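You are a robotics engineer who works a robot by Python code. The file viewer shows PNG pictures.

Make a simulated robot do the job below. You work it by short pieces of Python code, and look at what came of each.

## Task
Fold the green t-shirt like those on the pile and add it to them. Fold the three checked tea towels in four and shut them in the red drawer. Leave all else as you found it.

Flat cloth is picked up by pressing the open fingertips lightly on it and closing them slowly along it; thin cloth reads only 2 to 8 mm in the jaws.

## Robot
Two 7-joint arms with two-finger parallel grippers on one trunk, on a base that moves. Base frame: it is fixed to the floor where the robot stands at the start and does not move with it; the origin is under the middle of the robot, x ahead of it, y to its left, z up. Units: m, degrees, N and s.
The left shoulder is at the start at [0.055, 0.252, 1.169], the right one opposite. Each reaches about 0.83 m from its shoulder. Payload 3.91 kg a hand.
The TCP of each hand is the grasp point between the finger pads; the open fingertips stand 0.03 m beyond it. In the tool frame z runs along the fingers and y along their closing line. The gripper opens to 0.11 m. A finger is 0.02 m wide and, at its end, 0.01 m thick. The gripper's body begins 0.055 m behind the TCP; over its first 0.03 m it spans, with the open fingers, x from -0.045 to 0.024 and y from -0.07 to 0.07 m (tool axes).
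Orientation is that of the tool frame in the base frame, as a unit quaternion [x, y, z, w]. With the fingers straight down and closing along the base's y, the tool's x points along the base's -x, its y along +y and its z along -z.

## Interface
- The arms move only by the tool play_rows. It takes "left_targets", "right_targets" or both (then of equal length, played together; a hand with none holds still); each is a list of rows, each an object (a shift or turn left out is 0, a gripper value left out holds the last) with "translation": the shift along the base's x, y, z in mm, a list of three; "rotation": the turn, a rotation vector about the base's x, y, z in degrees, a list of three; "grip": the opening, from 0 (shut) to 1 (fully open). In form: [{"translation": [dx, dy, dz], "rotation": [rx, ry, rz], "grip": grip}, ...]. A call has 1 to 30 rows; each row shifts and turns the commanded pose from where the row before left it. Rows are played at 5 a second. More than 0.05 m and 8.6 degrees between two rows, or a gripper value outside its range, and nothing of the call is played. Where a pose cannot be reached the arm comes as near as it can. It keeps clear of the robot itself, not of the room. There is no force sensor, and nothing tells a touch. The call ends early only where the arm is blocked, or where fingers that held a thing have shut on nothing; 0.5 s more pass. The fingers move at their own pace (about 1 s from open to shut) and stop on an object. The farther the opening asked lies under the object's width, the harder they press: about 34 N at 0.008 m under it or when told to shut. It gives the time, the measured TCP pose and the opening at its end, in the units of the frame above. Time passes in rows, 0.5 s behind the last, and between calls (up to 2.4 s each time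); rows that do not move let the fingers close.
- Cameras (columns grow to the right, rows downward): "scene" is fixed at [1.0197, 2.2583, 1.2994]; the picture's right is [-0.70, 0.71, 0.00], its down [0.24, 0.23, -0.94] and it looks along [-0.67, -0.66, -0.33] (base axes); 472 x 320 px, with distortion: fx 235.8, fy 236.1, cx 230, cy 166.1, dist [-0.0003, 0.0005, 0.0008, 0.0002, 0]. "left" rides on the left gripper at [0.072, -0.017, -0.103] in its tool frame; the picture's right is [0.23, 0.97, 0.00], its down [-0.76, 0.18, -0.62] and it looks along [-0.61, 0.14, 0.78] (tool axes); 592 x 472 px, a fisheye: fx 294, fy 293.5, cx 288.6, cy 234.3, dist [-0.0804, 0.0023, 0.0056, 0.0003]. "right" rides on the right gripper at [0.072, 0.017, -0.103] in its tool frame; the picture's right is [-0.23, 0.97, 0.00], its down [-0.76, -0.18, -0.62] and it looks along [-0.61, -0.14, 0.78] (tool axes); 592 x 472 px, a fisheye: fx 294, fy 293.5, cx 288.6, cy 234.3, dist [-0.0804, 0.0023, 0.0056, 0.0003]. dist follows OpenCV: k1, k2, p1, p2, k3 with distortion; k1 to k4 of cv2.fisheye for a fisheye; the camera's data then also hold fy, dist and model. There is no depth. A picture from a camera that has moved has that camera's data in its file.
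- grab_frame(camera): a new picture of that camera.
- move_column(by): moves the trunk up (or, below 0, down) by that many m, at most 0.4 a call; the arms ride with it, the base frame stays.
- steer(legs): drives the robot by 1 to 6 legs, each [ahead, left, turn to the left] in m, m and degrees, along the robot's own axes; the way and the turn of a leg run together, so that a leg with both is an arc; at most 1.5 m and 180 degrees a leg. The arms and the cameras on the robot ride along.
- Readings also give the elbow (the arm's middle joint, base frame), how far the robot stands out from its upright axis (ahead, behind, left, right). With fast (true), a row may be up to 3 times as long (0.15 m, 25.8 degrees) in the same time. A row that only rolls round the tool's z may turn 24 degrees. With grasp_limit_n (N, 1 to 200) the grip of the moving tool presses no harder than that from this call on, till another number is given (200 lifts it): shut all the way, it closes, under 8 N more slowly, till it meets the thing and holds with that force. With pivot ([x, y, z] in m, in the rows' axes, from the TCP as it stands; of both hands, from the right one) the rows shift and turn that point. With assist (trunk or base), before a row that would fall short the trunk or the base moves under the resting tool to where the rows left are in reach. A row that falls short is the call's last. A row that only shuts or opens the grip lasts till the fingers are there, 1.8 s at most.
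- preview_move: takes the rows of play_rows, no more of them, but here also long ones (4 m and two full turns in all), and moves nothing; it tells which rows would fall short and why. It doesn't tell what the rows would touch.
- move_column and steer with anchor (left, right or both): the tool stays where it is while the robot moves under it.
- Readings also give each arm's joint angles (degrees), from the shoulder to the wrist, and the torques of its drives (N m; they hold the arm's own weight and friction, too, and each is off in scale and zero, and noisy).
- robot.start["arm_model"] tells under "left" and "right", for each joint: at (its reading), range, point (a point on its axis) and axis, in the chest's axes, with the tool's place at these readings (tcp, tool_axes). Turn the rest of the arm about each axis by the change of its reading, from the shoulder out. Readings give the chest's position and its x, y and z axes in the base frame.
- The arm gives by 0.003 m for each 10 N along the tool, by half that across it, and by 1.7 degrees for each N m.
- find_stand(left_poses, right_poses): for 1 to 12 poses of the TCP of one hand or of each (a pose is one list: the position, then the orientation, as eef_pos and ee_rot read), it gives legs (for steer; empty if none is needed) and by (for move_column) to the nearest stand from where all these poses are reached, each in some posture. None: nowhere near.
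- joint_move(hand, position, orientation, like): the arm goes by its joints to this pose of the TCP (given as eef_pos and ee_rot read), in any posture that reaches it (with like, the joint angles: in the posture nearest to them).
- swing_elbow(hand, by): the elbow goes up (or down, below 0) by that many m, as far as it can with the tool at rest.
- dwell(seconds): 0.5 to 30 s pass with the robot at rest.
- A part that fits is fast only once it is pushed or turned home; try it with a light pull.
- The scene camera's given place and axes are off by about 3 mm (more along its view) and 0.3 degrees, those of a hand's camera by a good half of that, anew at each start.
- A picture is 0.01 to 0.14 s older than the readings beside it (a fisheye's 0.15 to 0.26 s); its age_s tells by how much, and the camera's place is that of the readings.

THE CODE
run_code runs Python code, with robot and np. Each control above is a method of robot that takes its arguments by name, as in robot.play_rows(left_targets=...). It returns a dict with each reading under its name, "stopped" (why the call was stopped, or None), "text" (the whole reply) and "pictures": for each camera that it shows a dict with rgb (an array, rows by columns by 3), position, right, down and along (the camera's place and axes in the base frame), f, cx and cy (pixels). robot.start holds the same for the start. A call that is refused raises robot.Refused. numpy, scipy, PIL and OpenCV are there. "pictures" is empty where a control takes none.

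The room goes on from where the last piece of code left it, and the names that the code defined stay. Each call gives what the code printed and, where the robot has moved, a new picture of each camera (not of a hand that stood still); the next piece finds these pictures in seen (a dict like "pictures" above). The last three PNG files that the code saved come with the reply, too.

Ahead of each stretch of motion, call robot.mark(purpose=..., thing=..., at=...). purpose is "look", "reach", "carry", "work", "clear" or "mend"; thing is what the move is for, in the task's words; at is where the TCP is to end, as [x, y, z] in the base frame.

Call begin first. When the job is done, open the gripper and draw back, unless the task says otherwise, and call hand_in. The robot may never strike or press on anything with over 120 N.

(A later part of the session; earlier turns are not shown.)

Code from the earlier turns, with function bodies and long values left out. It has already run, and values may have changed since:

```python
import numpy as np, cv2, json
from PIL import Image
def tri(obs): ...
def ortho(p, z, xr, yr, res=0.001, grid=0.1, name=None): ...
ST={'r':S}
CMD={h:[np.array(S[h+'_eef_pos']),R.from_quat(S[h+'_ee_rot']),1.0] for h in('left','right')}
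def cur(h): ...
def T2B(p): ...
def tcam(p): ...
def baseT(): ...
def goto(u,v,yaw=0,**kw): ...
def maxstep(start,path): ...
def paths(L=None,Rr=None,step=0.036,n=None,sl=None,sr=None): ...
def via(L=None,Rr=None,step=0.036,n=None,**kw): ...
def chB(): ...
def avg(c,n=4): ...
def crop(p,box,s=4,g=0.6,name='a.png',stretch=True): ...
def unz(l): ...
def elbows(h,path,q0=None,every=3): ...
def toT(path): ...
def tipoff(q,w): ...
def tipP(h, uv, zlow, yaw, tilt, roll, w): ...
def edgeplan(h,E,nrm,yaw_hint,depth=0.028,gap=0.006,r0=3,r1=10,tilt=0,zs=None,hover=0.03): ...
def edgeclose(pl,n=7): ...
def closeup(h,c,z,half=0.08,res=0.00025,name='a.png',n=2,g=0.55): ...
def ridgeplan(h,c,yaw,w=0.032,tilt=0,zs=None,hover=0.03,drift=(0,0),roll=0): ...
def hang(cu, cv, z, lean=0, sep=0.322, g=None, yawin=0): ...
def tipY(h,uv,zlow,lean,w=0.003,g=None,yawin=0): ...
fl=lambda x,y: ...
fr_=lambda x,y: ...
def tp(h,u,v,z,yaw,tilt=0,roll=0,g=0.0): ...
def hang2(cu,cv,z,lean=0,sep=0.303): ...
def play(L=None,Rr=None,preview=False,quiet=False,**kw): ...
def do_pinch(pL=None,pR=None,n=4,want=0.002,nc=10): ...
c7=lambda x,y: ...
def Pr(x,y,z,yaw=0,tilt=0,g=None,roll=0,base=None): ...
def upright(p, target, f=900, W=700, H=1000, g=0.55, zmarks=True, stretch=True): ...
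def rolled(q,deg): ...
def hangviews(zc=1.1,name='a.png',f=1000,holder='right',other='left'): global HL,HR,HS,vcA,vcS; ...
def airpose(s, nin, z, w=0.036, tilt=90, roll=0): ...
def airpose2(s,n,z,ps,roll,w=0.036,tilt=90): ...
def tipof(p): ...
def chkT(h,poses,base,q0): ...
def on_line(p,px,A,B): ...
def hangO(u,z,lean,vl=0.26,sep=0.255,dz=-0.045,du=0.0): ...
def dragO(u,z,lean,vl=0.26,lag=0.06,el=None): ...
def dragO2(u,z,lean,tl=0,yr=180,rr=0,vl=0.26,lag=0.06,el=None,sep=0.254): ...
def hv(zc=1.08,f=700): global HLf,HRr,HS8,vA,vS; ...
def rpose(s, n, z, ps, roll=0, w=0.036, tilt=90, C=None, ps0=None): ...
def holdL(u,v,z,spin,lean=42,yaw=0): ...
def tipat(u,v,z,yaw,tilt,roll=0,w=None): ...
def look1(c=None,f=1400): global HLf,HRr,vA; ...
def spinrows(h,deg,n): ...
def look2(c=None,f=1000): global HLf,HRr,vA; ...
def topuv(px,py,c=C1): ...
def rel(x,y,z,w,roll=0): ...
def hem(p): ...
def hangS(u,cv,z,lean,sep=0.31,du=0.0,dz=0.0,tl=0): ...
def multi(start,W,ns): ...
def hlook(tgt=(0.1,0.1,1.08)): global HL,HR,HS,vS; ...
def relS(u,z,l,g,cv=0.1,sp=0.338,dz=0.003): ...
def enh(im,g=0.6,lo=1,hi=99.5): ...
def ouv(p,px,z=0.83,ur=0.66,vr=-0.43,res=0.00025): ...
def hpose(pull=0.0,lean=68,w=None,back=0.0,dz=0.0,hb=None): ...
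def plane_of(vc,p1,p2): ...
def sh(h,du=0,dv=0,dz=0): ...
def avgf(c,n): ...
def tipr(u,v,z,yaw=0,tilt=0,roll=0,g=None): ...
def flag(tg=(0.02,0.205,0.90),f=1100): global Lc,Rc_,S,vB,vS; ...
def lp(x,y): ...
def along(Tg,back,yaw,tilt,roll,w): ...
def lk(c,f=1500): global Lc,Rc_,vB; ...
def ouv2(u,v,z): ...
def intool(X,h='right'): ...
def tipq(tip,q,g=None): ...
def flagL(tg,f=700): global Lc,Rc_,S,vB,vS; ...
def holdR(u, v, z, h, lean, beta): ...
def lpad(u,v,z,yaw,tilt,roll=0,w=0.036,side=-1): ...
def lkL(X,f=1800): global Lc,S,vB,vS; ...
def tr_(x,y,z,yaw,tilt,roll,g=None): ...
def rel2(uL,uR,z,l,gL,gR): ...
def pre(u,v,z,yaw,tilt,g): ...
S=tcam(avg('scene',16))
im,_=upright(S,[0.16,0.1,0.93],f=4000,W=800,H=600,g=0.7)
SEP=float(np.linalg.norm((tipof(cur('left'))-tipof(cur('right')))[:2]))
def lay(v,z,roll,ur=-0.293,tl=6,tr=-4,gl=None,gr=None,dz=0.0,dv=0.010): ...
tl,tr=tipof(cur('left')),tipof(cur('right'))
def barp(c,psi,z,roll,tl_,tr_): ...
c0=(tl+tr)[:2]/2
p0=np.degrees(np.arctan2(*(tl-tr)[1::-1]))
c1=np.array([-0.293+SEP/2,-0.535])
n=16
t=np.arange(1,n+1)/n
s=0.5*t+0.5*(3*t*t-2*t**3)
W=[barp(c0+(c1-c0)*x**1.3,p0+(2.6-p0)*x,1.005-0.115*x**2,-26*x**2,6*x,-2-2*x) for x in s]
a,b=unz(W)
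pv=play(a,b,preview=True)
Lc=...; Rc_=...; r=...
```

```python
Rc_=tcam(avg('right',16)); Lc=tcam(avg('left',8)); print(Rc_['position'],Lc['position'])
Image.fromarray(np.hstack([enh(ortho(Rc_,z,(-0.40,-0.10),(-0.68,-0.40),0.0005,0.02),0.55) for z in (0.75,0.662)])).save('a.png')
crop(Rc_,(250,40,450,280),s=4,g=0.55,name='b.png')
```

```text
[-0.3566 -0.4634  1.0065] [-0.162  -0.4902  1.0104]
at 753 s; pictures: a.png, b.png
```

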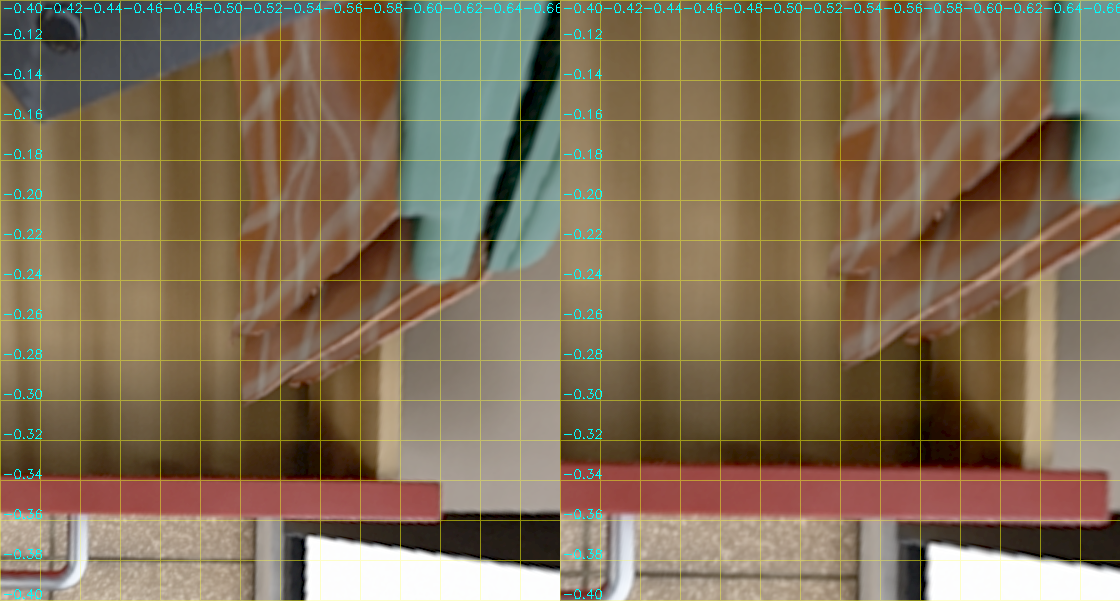

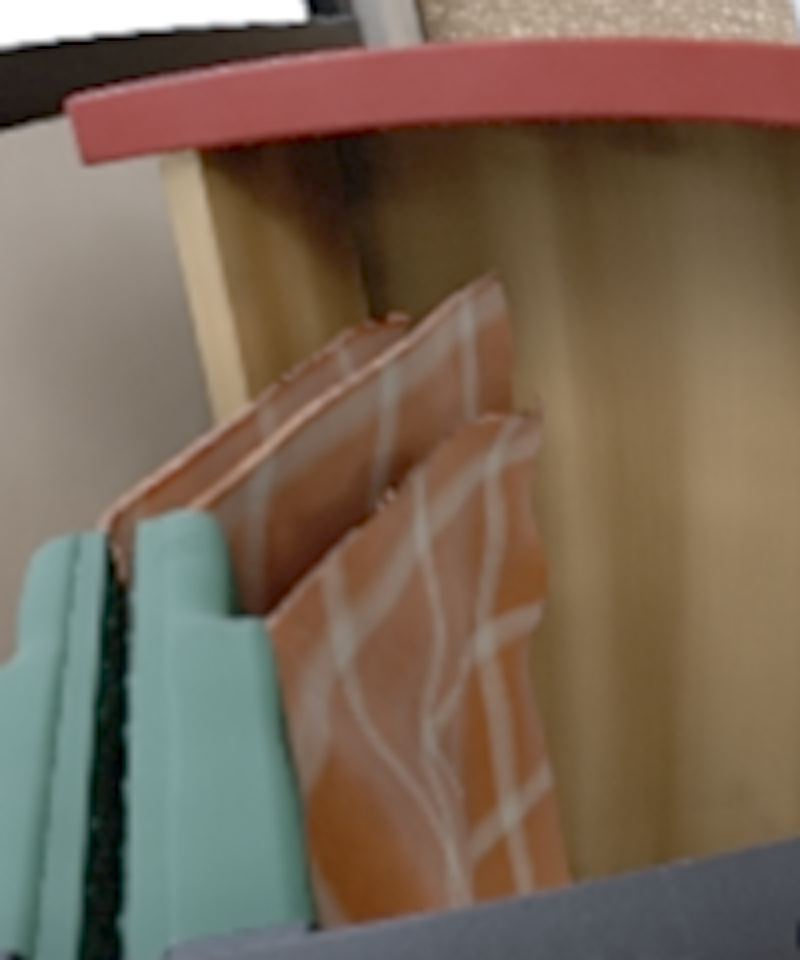

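```python
base=tuple(baseT())
for v,z,rl in[(-0.55,0.84,-20),(-0.55,0.84,-12),(-0.53,0.82,-8),(-0.51,0.80,0),(-0.47,0.74,-10),(-0.37,0.68,-22)]:
    w=lay(v,z,rl); chkT('left',[w[0]],base,ST['r']['left_joint angles'])
print(ST['r']['stands out'])
```

```text
left [-0.078 -0.53   0.868] [103.  -8. -99.  23.  78. -62. 117.] e=0.2mm 0.0deg elbow [-0.02 -0.17  1.11]
left [-0.078 -0.534  0.869] [ 104.   -8. -101.   21.   85.  -67.  113.] e=19.9mm 1.5deg elbow [-0.02 -0.17  1.11]
left [-0.078 -0.516  0.85 ] [ 103.   -8. -100.   20.   85.  -70.  112.] e=18.6mm 1.4deg elbow [-0.02 -0.17  1.1 ]
left [-0.078 -0.5    0.83 ] [ 101.   -7. -100.   22.   87.  -75.  112.] e=28.2mm 2.6deg elbow [-0.02 -0.17  1.1 ]
left [-0.078 -0.455  0.769] [  96.    0. -103.   39.   77.  -64.  127.] e=0.0mm 0.0deg elbow [ 0.03 -0.16  1.07]
left [-0.078 -0.349  0.708] [  94.   16. -115.   80.   47.  -57.  169.] e=0.1mm 0.0deg elbow [ 0.12 -0.13  1.05]
[0.73, 0.28, 0.33, 0.41]
at 753 s; pictures: none, as the robot has not moved
```

```python
def lay2(v,z,roll,yl=0,gl=None,gr=None,ur=-0.293,tl=6,tr=-4,dv=0.010):
    return tipr(ur+np.sqrt(SEP**2-dv**2),v+dv,z,yl,tl,roll,gl),tipr(ur,v,z,0,tr,roll,gr)
W=[lay2(-0.545,0.852,-24),lay2(-0.54,0.828,-22),lay2(-0.51,0.812,-16),lay2(-0.475,0.78,-14),lay2(-0.44,0.735,-16,-3),lay2(-0.405,0.697,-20,-7),lay2(-0.375,0.685,-22,-10)]
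a,b=paths(*unz(W),n=17)
pv=play(a,b,preview=True); print(pv['text'][:600])
def dr(z=0.668):
    global Lc,Rc_
    Lc=tcam(avg('left',8)); Rc_=tcam(avg('right',8))
    Image.fromarray(np.hstack([enh(ortho(p,z,(-0.36,0.02),(-0.62,-0.14),0.0007,0.05),0.7) for p in (Lc,Rc_)])).save('a.png')
if 'every row' in pv['text']:
    r=play(a,b); dr()
```

```text
PREVIEW every row is in reach
every row is in reach
t=756.5 stopped=None base=[0.3582, 0.0591, -93.1] chest=[0.3582, 0.0187, 1.1778]
 left p=[ 0.4234 -0.4913  0.7128] w=0.0036 q=[94.5, 18.6, -113.7, 81.4, 47.7, -52.7, 157.7] elbow=[0.674, -0.3191, 1.0529] err=[-0.2  0.2  0.1]
 right p=[ 0.2108 -0.4539  0.7124] w=0.0021 q=[92.3, 21.1, -111.1, 86.4, 45.2, -65.4, 6.0] elbow=[-0.003, -0.2767, 1.0438] err=[-0.4  0.7 -0.3]
at 756 s; pictures: scene, right, left, a.png
```

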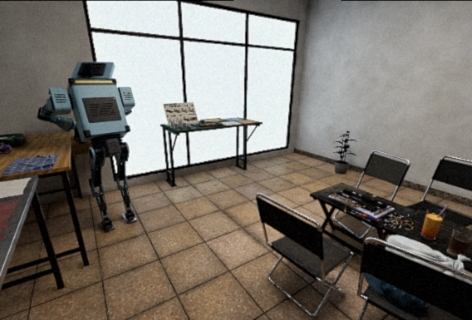

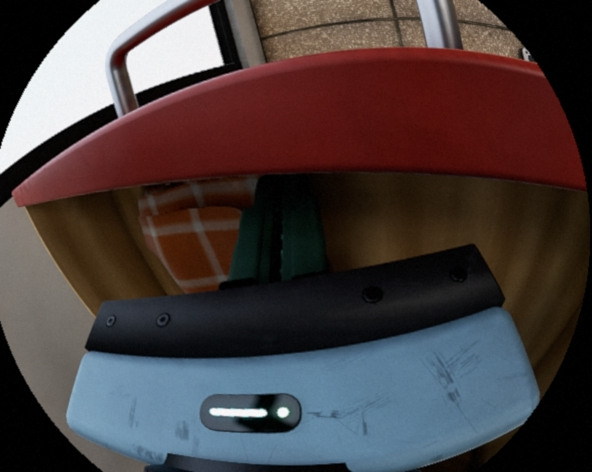

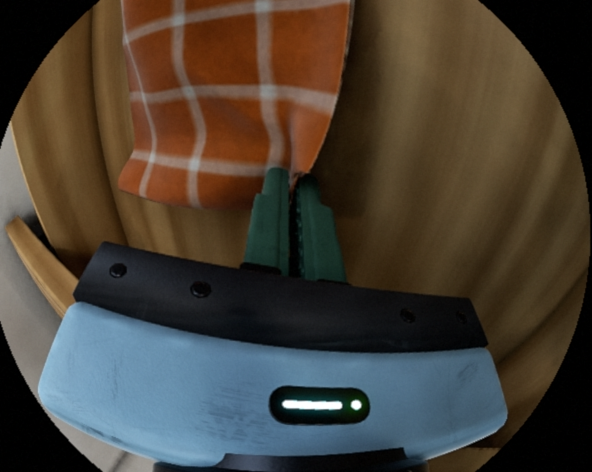

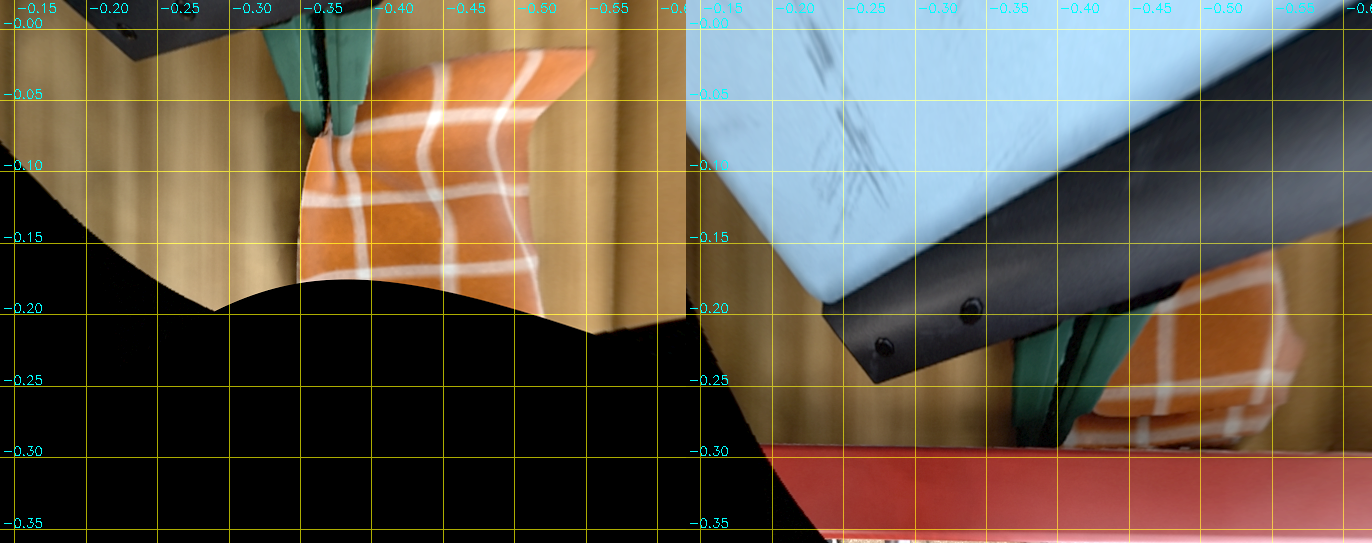

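```python
dr(0.655)
S=avg('scene',6)
Image.fromarray(np.hstack([Lc['rgb'],Rc_['rgb']]).astype(np.uint8)).save('b.png')
Image.fromarray(S['rgb'].astype(np.uint8)).resize((1416,960),Image.LANCZOS).save('c.png')
print(SEP, tipof(cur('left')), tipof(cur('right')))
```

```text
0.21880242229006513 [-0.0744 -0.365   0.685 ] [-0.293 -0.375  0.685]
at 756 s; pictures: a.png, b.png, c.png
```

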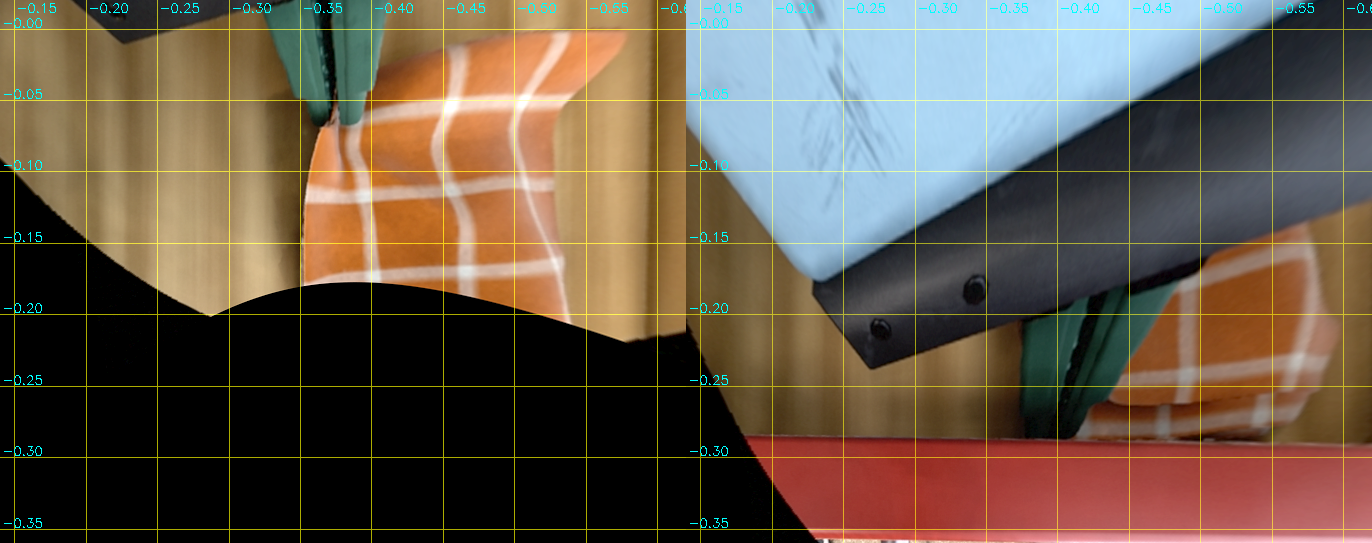

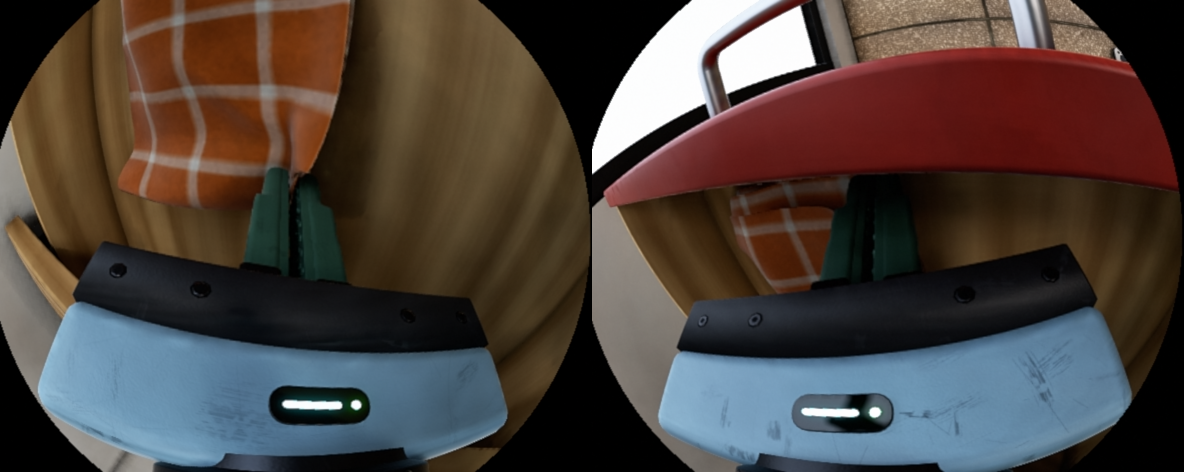

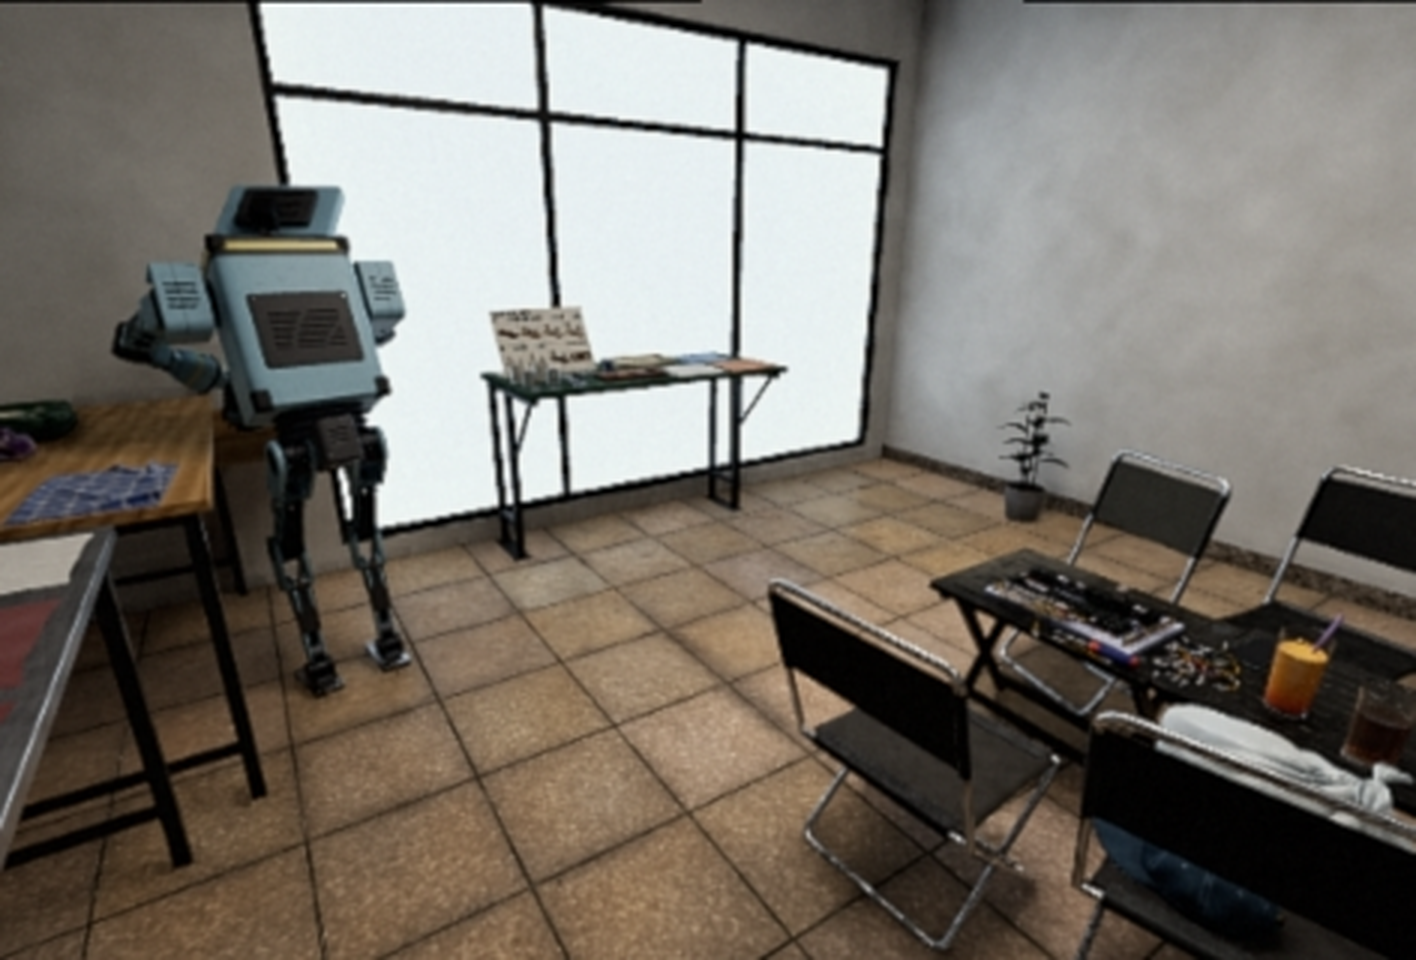

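```python
robot.mark(purpose='carry',thing='orange checked tea towel into the red drawer',at=list(lay2(-0.358,0.673,-22,-12)[1][0]))
W=[lay2(-0.358,0.673,-22,-13)]
L=multi(cur('left'),[w[0] for w in W],[3]); Rr=multi(cur('right'),[w[1] for w in W],[3])
W2=[lay2(-0.358,0.673,-22,-13,0.0,0.0),lay2(-0.347,0.675,-20,-13,0.024,0.024),lay2(-0.341,0.685,-18,-13,0.032,0.032),lay2(-0.325,0.73,-12,-10,0.034,0.034),lay2(-0.32,0.80,-5,-5,0.034,0.034),lay2(-0.34,0.87,0,0,0.034,0.034)]
L2=multi(L[-1],[w[0] for w in W2],[1,3,1,2,2,2]); R2=multi(Rr[-1],[w[1] for w in W2],[1,3,1,2,2,2])
pv=play(L+L2,Rr+R2,preview=True); print(pv['text'][:600])
print(ST['r']['left_joints'] if 'left_joints' in ST['r'] else list(ST['r'].keys()))
```

```text
PREVIEW every row is in reach
every row is in reach
['stopped', 'text', 'clock', 'left_eef_pos', 'left_ee_rot', 'left_width', 'left_joint angles', 'left_joint torques', 'left_elbow', 'right_eef_pos', 'right_ee_rot', 'right_width', 'right_joint angles', 'right_joint torques', 'right_elbow', "left joints allow a turn about the tool's z of", "right joints allow a turn about the tool's z of", 'trunk travel left (down, up)', 'robot x, y, heading', 'stands out', 'chest position', 'chest axes', 'pictures']
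at 756 s; pictures: scene
```

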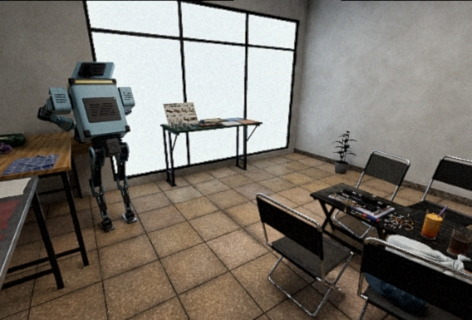

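```python
r=play(L,Rr)
print(r['left_joint angles'], r['left_eef_pos'][2]-CMD['left'][0][2], r['right_eef_pos'][2]-CMD['right'][0][2])
robot.mark(purpose='clear',thing='orange checked tea towel in the red drawer',at=list(R2[-1][0]))
r=play(L2[:7],R2[:7])
dr(0.655)
Image.fromarray(np.hstack([Lc['rgb'],Rc_['rgb']]).astype(np.uint8)).save('b.png')
```

```text
t=757.6 stopped=None base=[0.3582, 0.059, -93.1] chest=[0.3581, 0.0189, 1.178]
 left p=[ 0.4268 -0.4756  0.7027] w=0.0039 q=[90.5, 21.2, -110.2, 84.1, 42.8, -53.7, 155.1] elbow=[0.6881, -0.308, 1.0361] err=[-1.2 -0.7  2. ]
 right p=[ 0.2136 -0.4405  0.7035] w=0.0021 q=[90.9, 21.1, -111.8, 87.9, 42.4, -66.0, 8.9] elbow=[-0.0032, -0.274, 1.0369] err=[-1.3 -2.5  2.8]
[90.5, 21.2, -110.2, 84.1, 42.8, -53.7, 155.1] 0.002036860668041207 0.0027522415610851114
t=760.0 stopped=None base=[0.3582, 0.0591, -93.1] chest=[0.3582, 0.0188, 1.1783]
 left p=[ 0.4323 -0.4467  0.7585] w=0.0324 q=[97.0, 23.0, -108.1, 92.6, 57.8, -66.0, 152.4] elbow=[0.6971, -0.3189, 1.072] err=[-0.3  0.5 -0.7]
 right p=[ 0.2207 -0.4108  0.7593] w=0.0327 q=[96.8, 24.6, -108.6, 97.0, 57.8, -71.6, 3.1] elbow=[-0.0221, -0.279, 1.072] err=[-0.4 -0.2  0. ]
at 760 s; pictures: scene, right, left, a.png, b.png
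```

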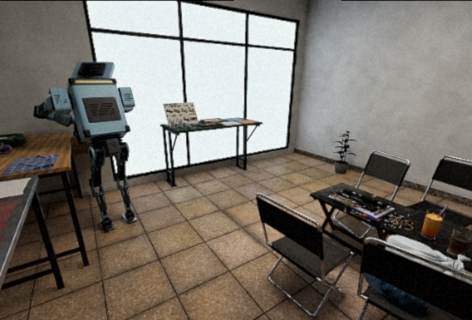

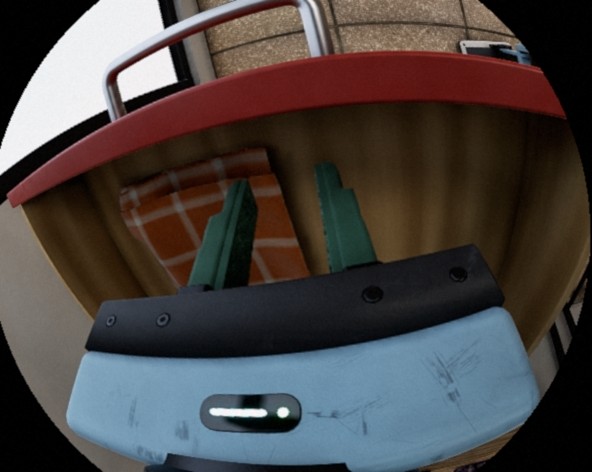

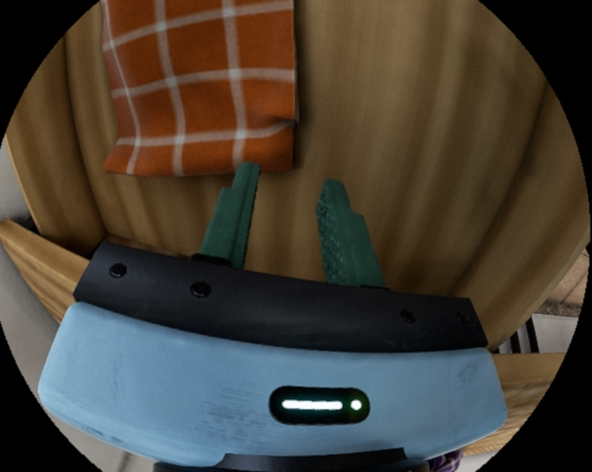

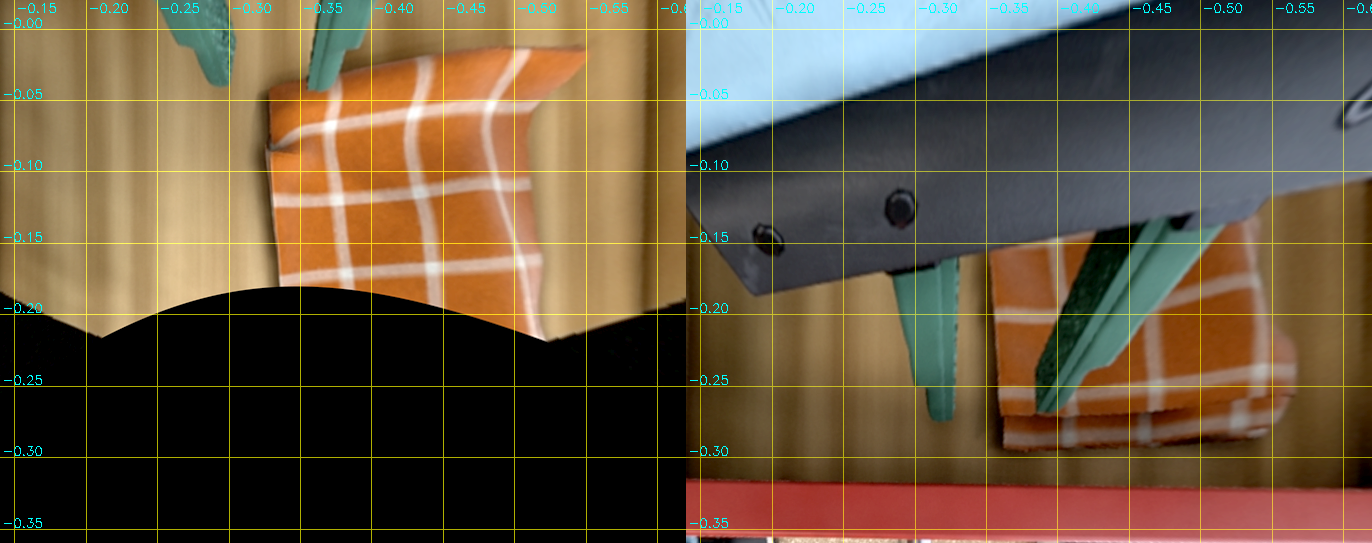

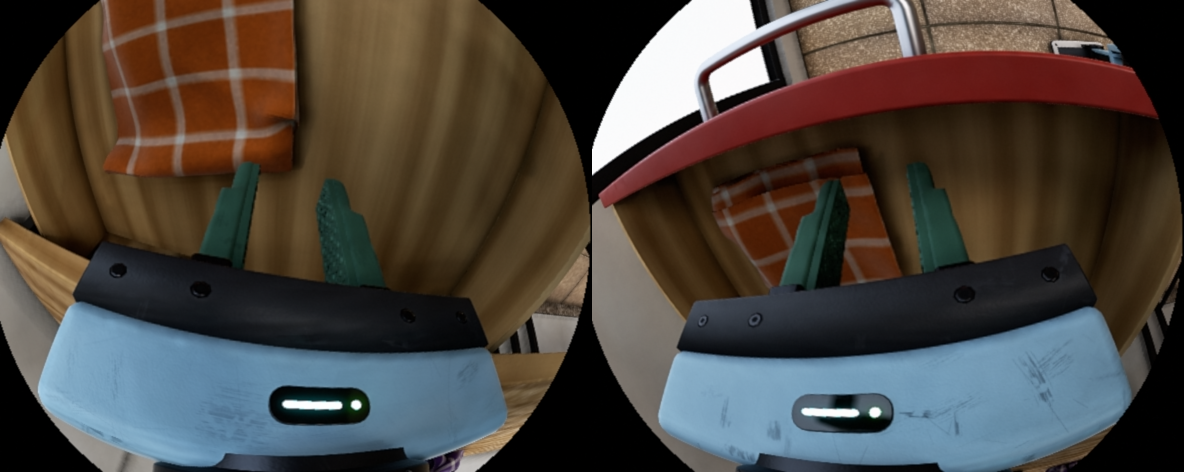

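```python
Lp,Rp=dict(Lc),dict(Rc_)
W3=[lay2(-0.335,0.80,-5,-5,0.034,0.034),lay2(-0.36,0.88,0,0,0.04,0.04,ur=-0.27)]
r=via([w[0] for w in W3],[w[1] for w in W3])
dr(0.675)
Image.fromarray(np.hstack([Lc['rgb'],Rc_['rgb']]).astype(np.uint8)).save('b.png')
```

```text
t=761.5 stopped=None base=[0.3582, 0.0591, -93.1] chest=[0.3582, 0.0192, 1.1787]
 left p=[ 0.4449 -0.4923  0.9096] w=0.0387 q=[109.8, 22.0, -97.3, 84.2, 84.1, -85.9, 143.5] elbow=[0.6889, -0.3359, 1.1472] err=[-0.   0.4 -0.2]
 right p=[ 0.234  -0.4548  0.9094] w=0.0387 q=[109.5, 23.0, -97.1, 89.3, 86.0, -85.3, -13.5] elbow=[-0.0131, -0.2981, 1.146] err=[-0.5  1.1 -0.5]
at 761 s; pictures: scene, right, left, a.png, b.png
```

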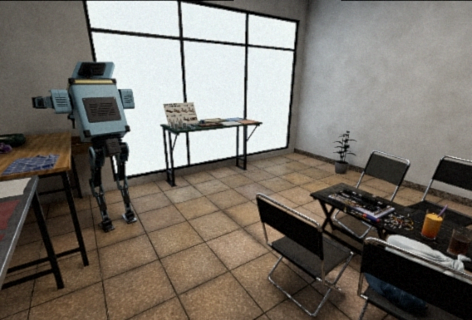

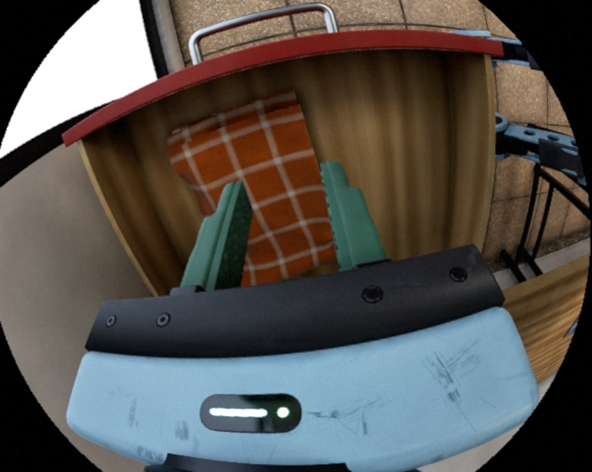

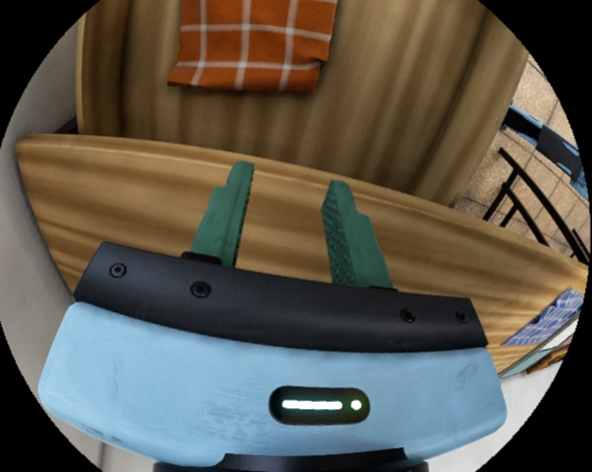

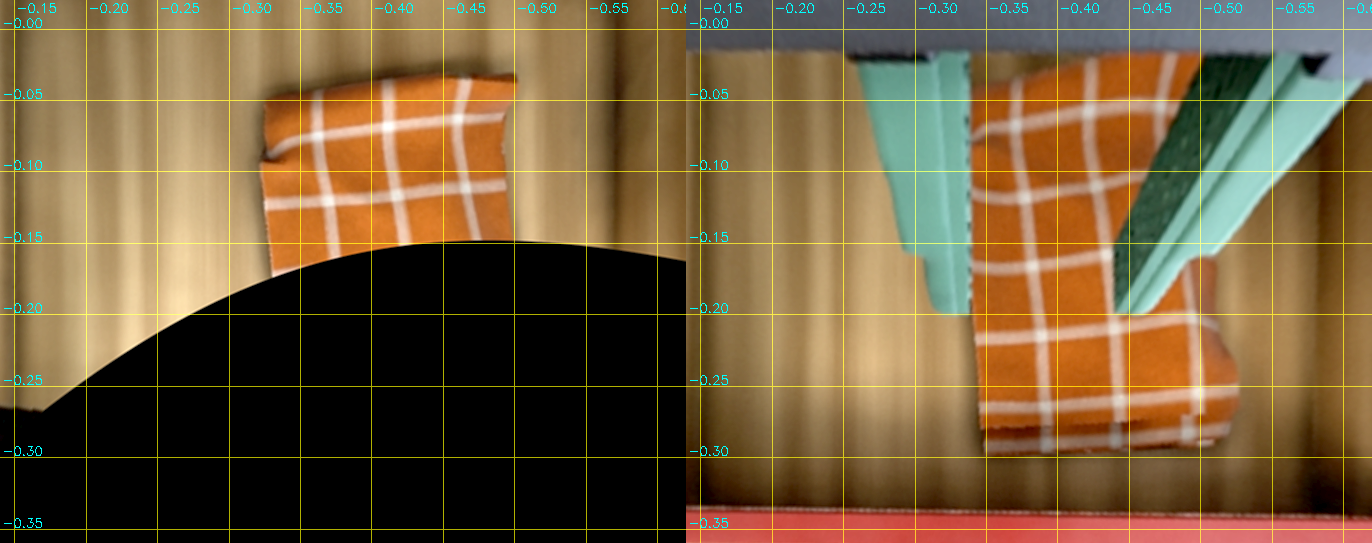

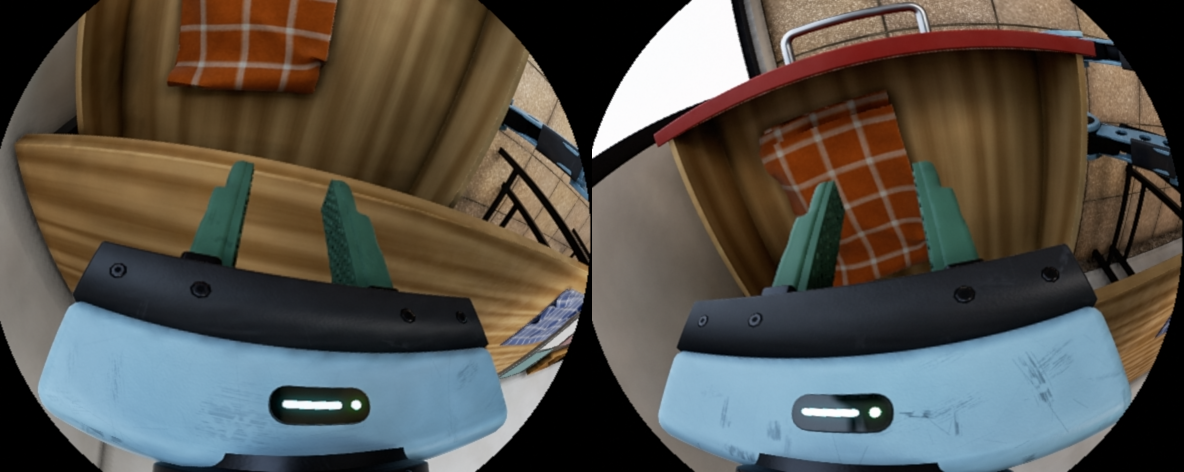

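```python
Rc_=tcam(avg('right',24))
a=crop(Rc_,(150,80,350,290),s=4,g=0.7,name=None)
b=crop(Rp,(100,130,320,290),s=4,g=0.6,name=None)
H=max(a.shape[0],b.shape[0]); pad=lambda x:np.vstack([x,np.zeros((H-x.shape[0],x.shape[1],3),np.uint8)])
Image.fromarray(np.hstack([pad(a),pad(b)])).save('a.png')
Lc=tcam(avg('left',16))
a=crop(Lc,(150,0,350,110),s=5,g=0.7,name=None); b=crop(Lp,(90,0,310,190),s=4,g=0.7,name=None)
H=max(a.shape[0],b.shape[0]); Image.fromarray(np.hstack([pad(a),pad(b)])).save('b.png')
```

```text
at 761 s; pictures: a.png, b.png
```

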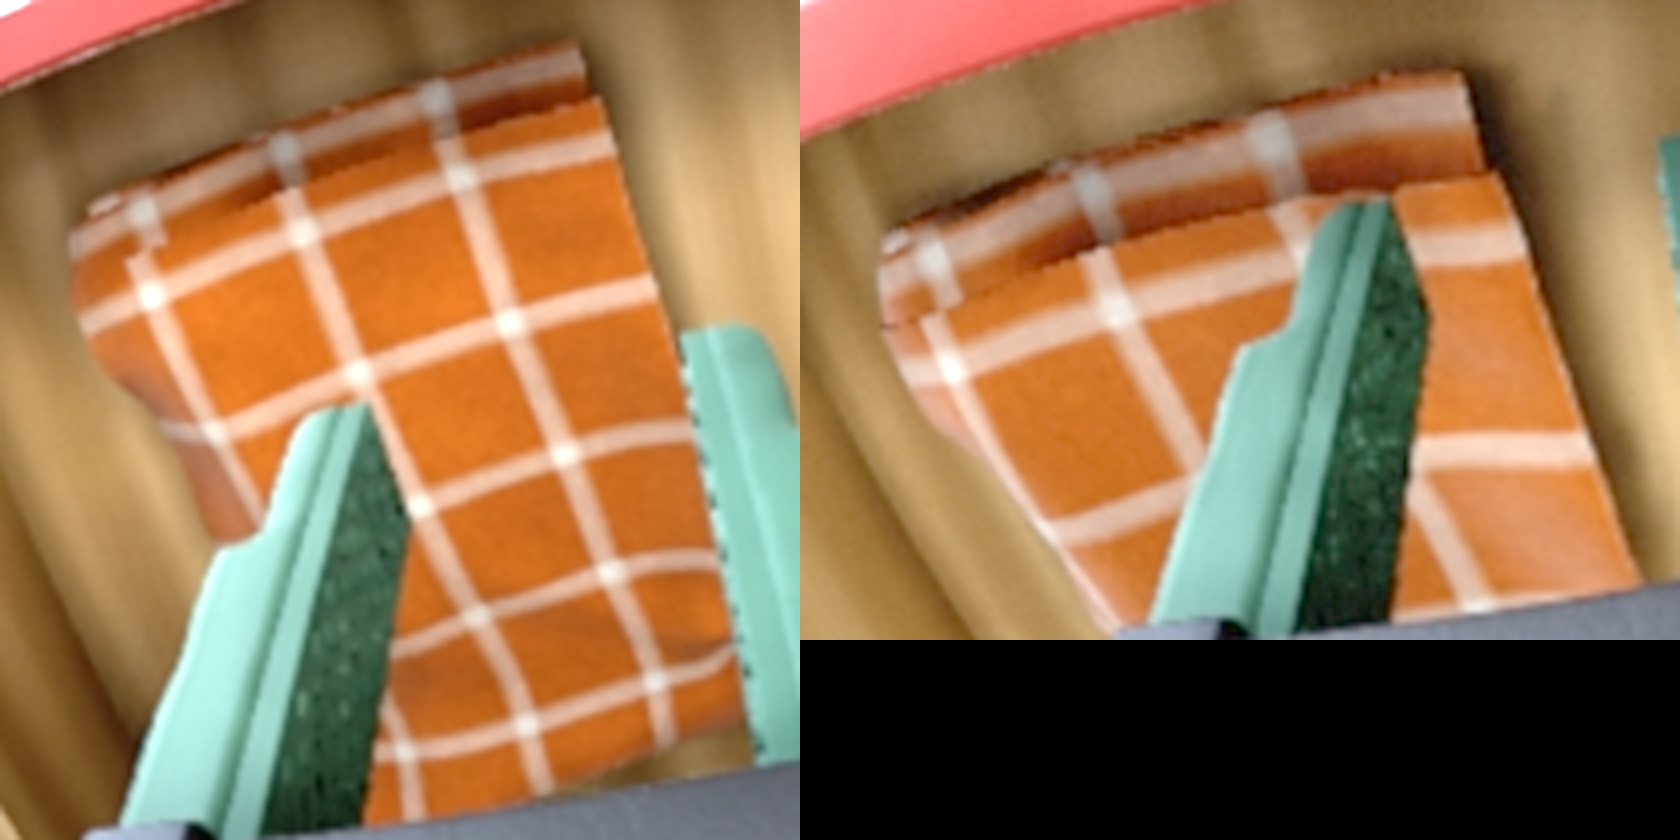

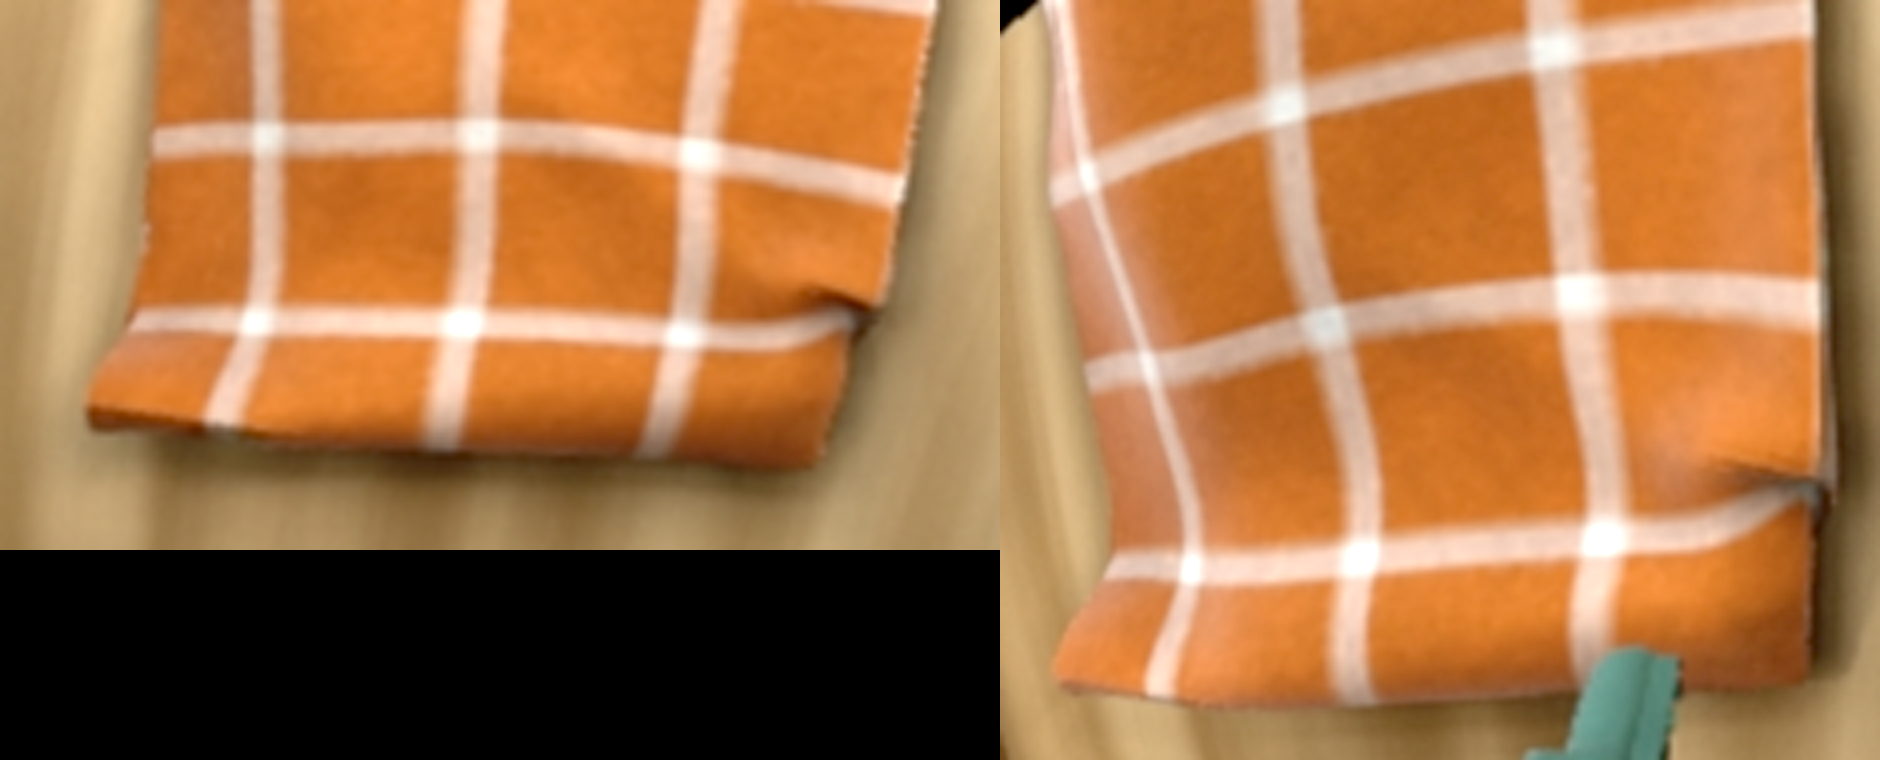

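```python
A=[(267,137),(482,132),(700,153),(255,320),(462,323),(682,335),(92,415)]; B=[(1147,365),(1325,326),(1580,292),(1190,571),(1360,556),(1603,540),(1058,682)]
for a,b in zip(A,B):
    X,e=tri([(Lc,(150+(a[0]+.5)/5-.5,(a[1]+.5)/5-.5)),(Lp,(90+(b[0]-1000+.5)/4-.5,(b[1]+.5)/4-.5))]); print(X.round(3),np.round(e,4))
A=[(151,295),(302,232),(217,435),(142,213),(283,150),(436,98),(578,42),(598,98)]; B=[(953,369),(1115,310),(1049,533),(932,261),(1090,187),(1272,137),(1460,73),(1497,173)]
for a,b in zip(A,B):
    X,e=tri([(Rc_,(150+(a[0]+.5)/4-.5,80+(a[1]+.5)/4-.5)),(Rp,(100+(b[0]-800+.5)/4-.5,130+(b[1]+.5)/4-.5))]); print(X.round(3),np.round(e,4))
```

```text
[-0.113 -0.465  0.678] [0.0018 0.0018]
[-0.118 -0.417  0.679] [0.0011 0.0011]
[-0.121 -0.37   0.668] [0.0011 0.0011]
[-0.065 -0.46   0.68 ] [0.0009 0.0009]
[-0.071 -0.411  0.681] [0.0013 0.0013]
[-0.075 -0.363  0.674] [0.0009 0.0009]
[-0.046 -0.49   0.701] [0.0024 0.0024]
[-0.261 -0.489  0.696] [0.0013 0.0013]
[-0.264 -0.44   0.686] [0.0017 0.0017]
[-0.211 -0.484  0.698] [0.0017 0.0017]
[-0.286 -0.485  0.69 ] [0.0017 0.0017]
[-0.29  -0.441  0.677] [0.0019 0.0019]
[-0.293 -0.392  0.679] [0.0019 0.0019]
[-0.301 -0.349  0.687] [0.002 0.002]
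[-0.283 -0.347  0.688] [0.0014 0.0014]
at 761 s; pictures: none, as the robot has not moved
```

```python
robot.mark(purpose='reach',thing='blue checked tea towel',at=list(T2B(np.array([0.068,0.50,0.83]))))
r=goto(-0.305,0.555,0)
print(tipof(cur('left')),tipof(cur('right')))
Lc=tcam(avg('left',8)); Rc_=tcam(avg('right',8))
Image.fromarray(np.hstack([enh(ortho(p,0.803,(0.0,0.40),(0.28,0.74),0.0007,0.05),0.7) for p in (Lc,Rc_)])).save('a.png')
```

```text
t=765.4 stopped=None base=[0.4015, 0.441, -13.3] chest=[0.4366, 0.4358, 1.1787]
 left p=[0.9551 0.4283 0.9087] w=0.0387 q=[109.7, 22.0, -97.4, 84.3, 84.0, -85.8, 143.6] elbow=[0.8448, 0.6979, 1.1471] err=[0. 0. 0.]
 right p=[0.8807 0.2275 0.9093] w=0.0387 q=[109.5, 23.0, -97.0, 89.2, 85.9, -85.3, -13.5] elbow=[0.6808, 0.0139, 1.146] err=[0. 0. 0.]
baseT [-0.3006  0.5517 -0.7   ]
[0.243  0.6632 0.8789] [0.2132 0.4459 0.8794]
at 765 s; pictures: scene, right, left, a.png
```

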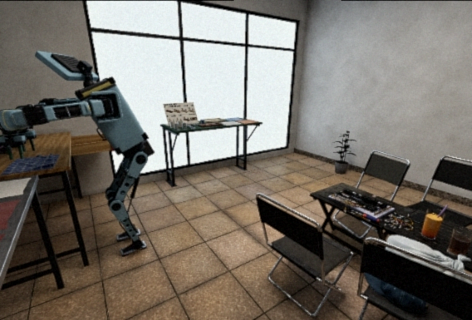

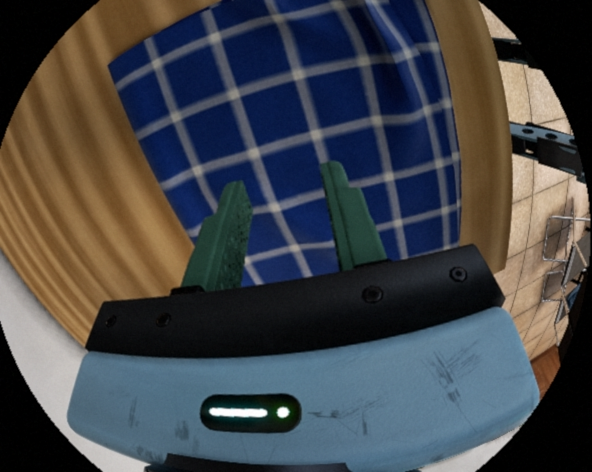

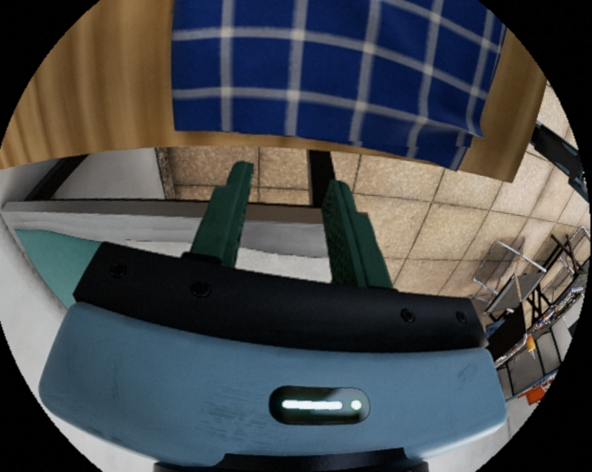

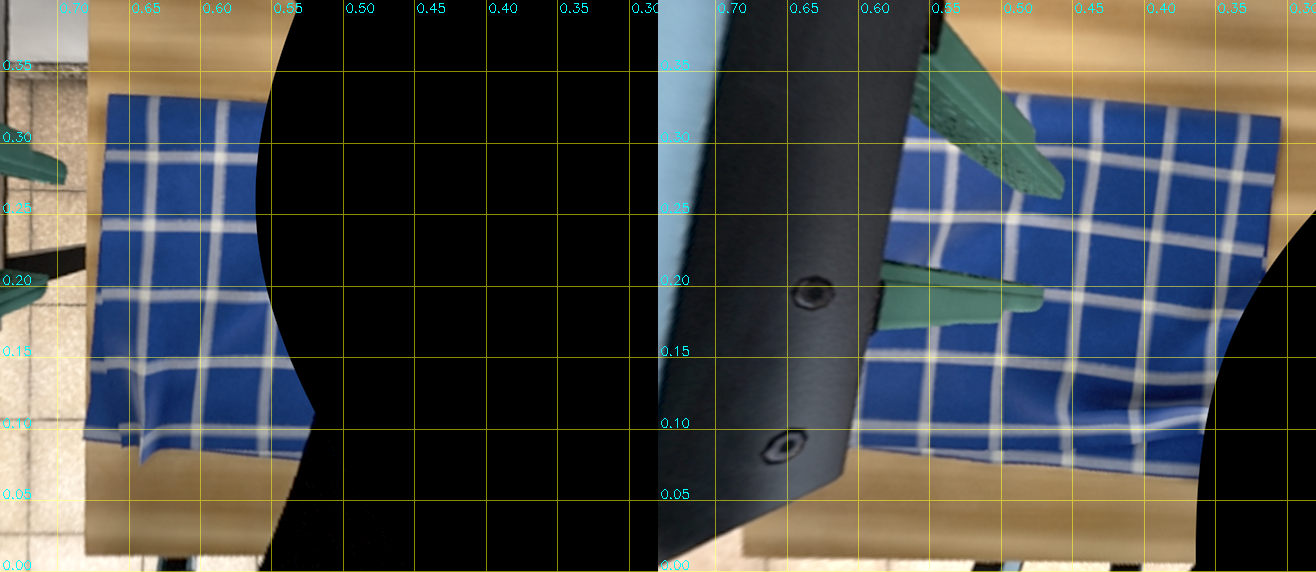

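```python
WL=[tipr(0.285,0.60,0.885,45,0,0,0.05),tipr(0.305,0.489,0.86,-4.5,0,0,0.064)]
WR=[tipr(0.12,0.46,0.88,42,0,0,0.045),tipr(0.078,0.505,0.86,-4.5,-2,0,0.052)]
a,b=paths(WL,WR); pv=play(a,b,preview=True); print(pv['text'][:400],len(a))
if 'every row' in pv['text']:
    r=play(a,b)
    Lc=tcam(avg('left',12)); Rc_=tcam(avg('right',12))
    Image.fromarray(np.hstack([enh(ortho(p,0.803,(0.0,0.40),(0.28,0.74),0.0006,0.05),0.7) for p in (Lc,Rc_)])).save('a.png')
    Image.fromarray(enh(ortho(Rc_,0.802,(0.03,0.17),(0.30,0.70),0.00025,0.02),0.7)).save('b.png')
```

```text
PREVIEW left hand would fall short: row 14 (row 14: the arm would meet the robot's body; short by 0.004 m and 1.0 degrees; the last pose is in reach with the trunk moved by -0.1 m; with assist the robot looks for a place from which the rows are in reach)
left hand would fall short: row 14 (row 14: the arm would meet the robot's body; short by 0.004 m and 1.0 degrees; the last pose is in reach with the trunk moved by -0.1 m; with assist the robot looks for a place from which the rows are in reach) 14
at 765 s; pictures: scene
```

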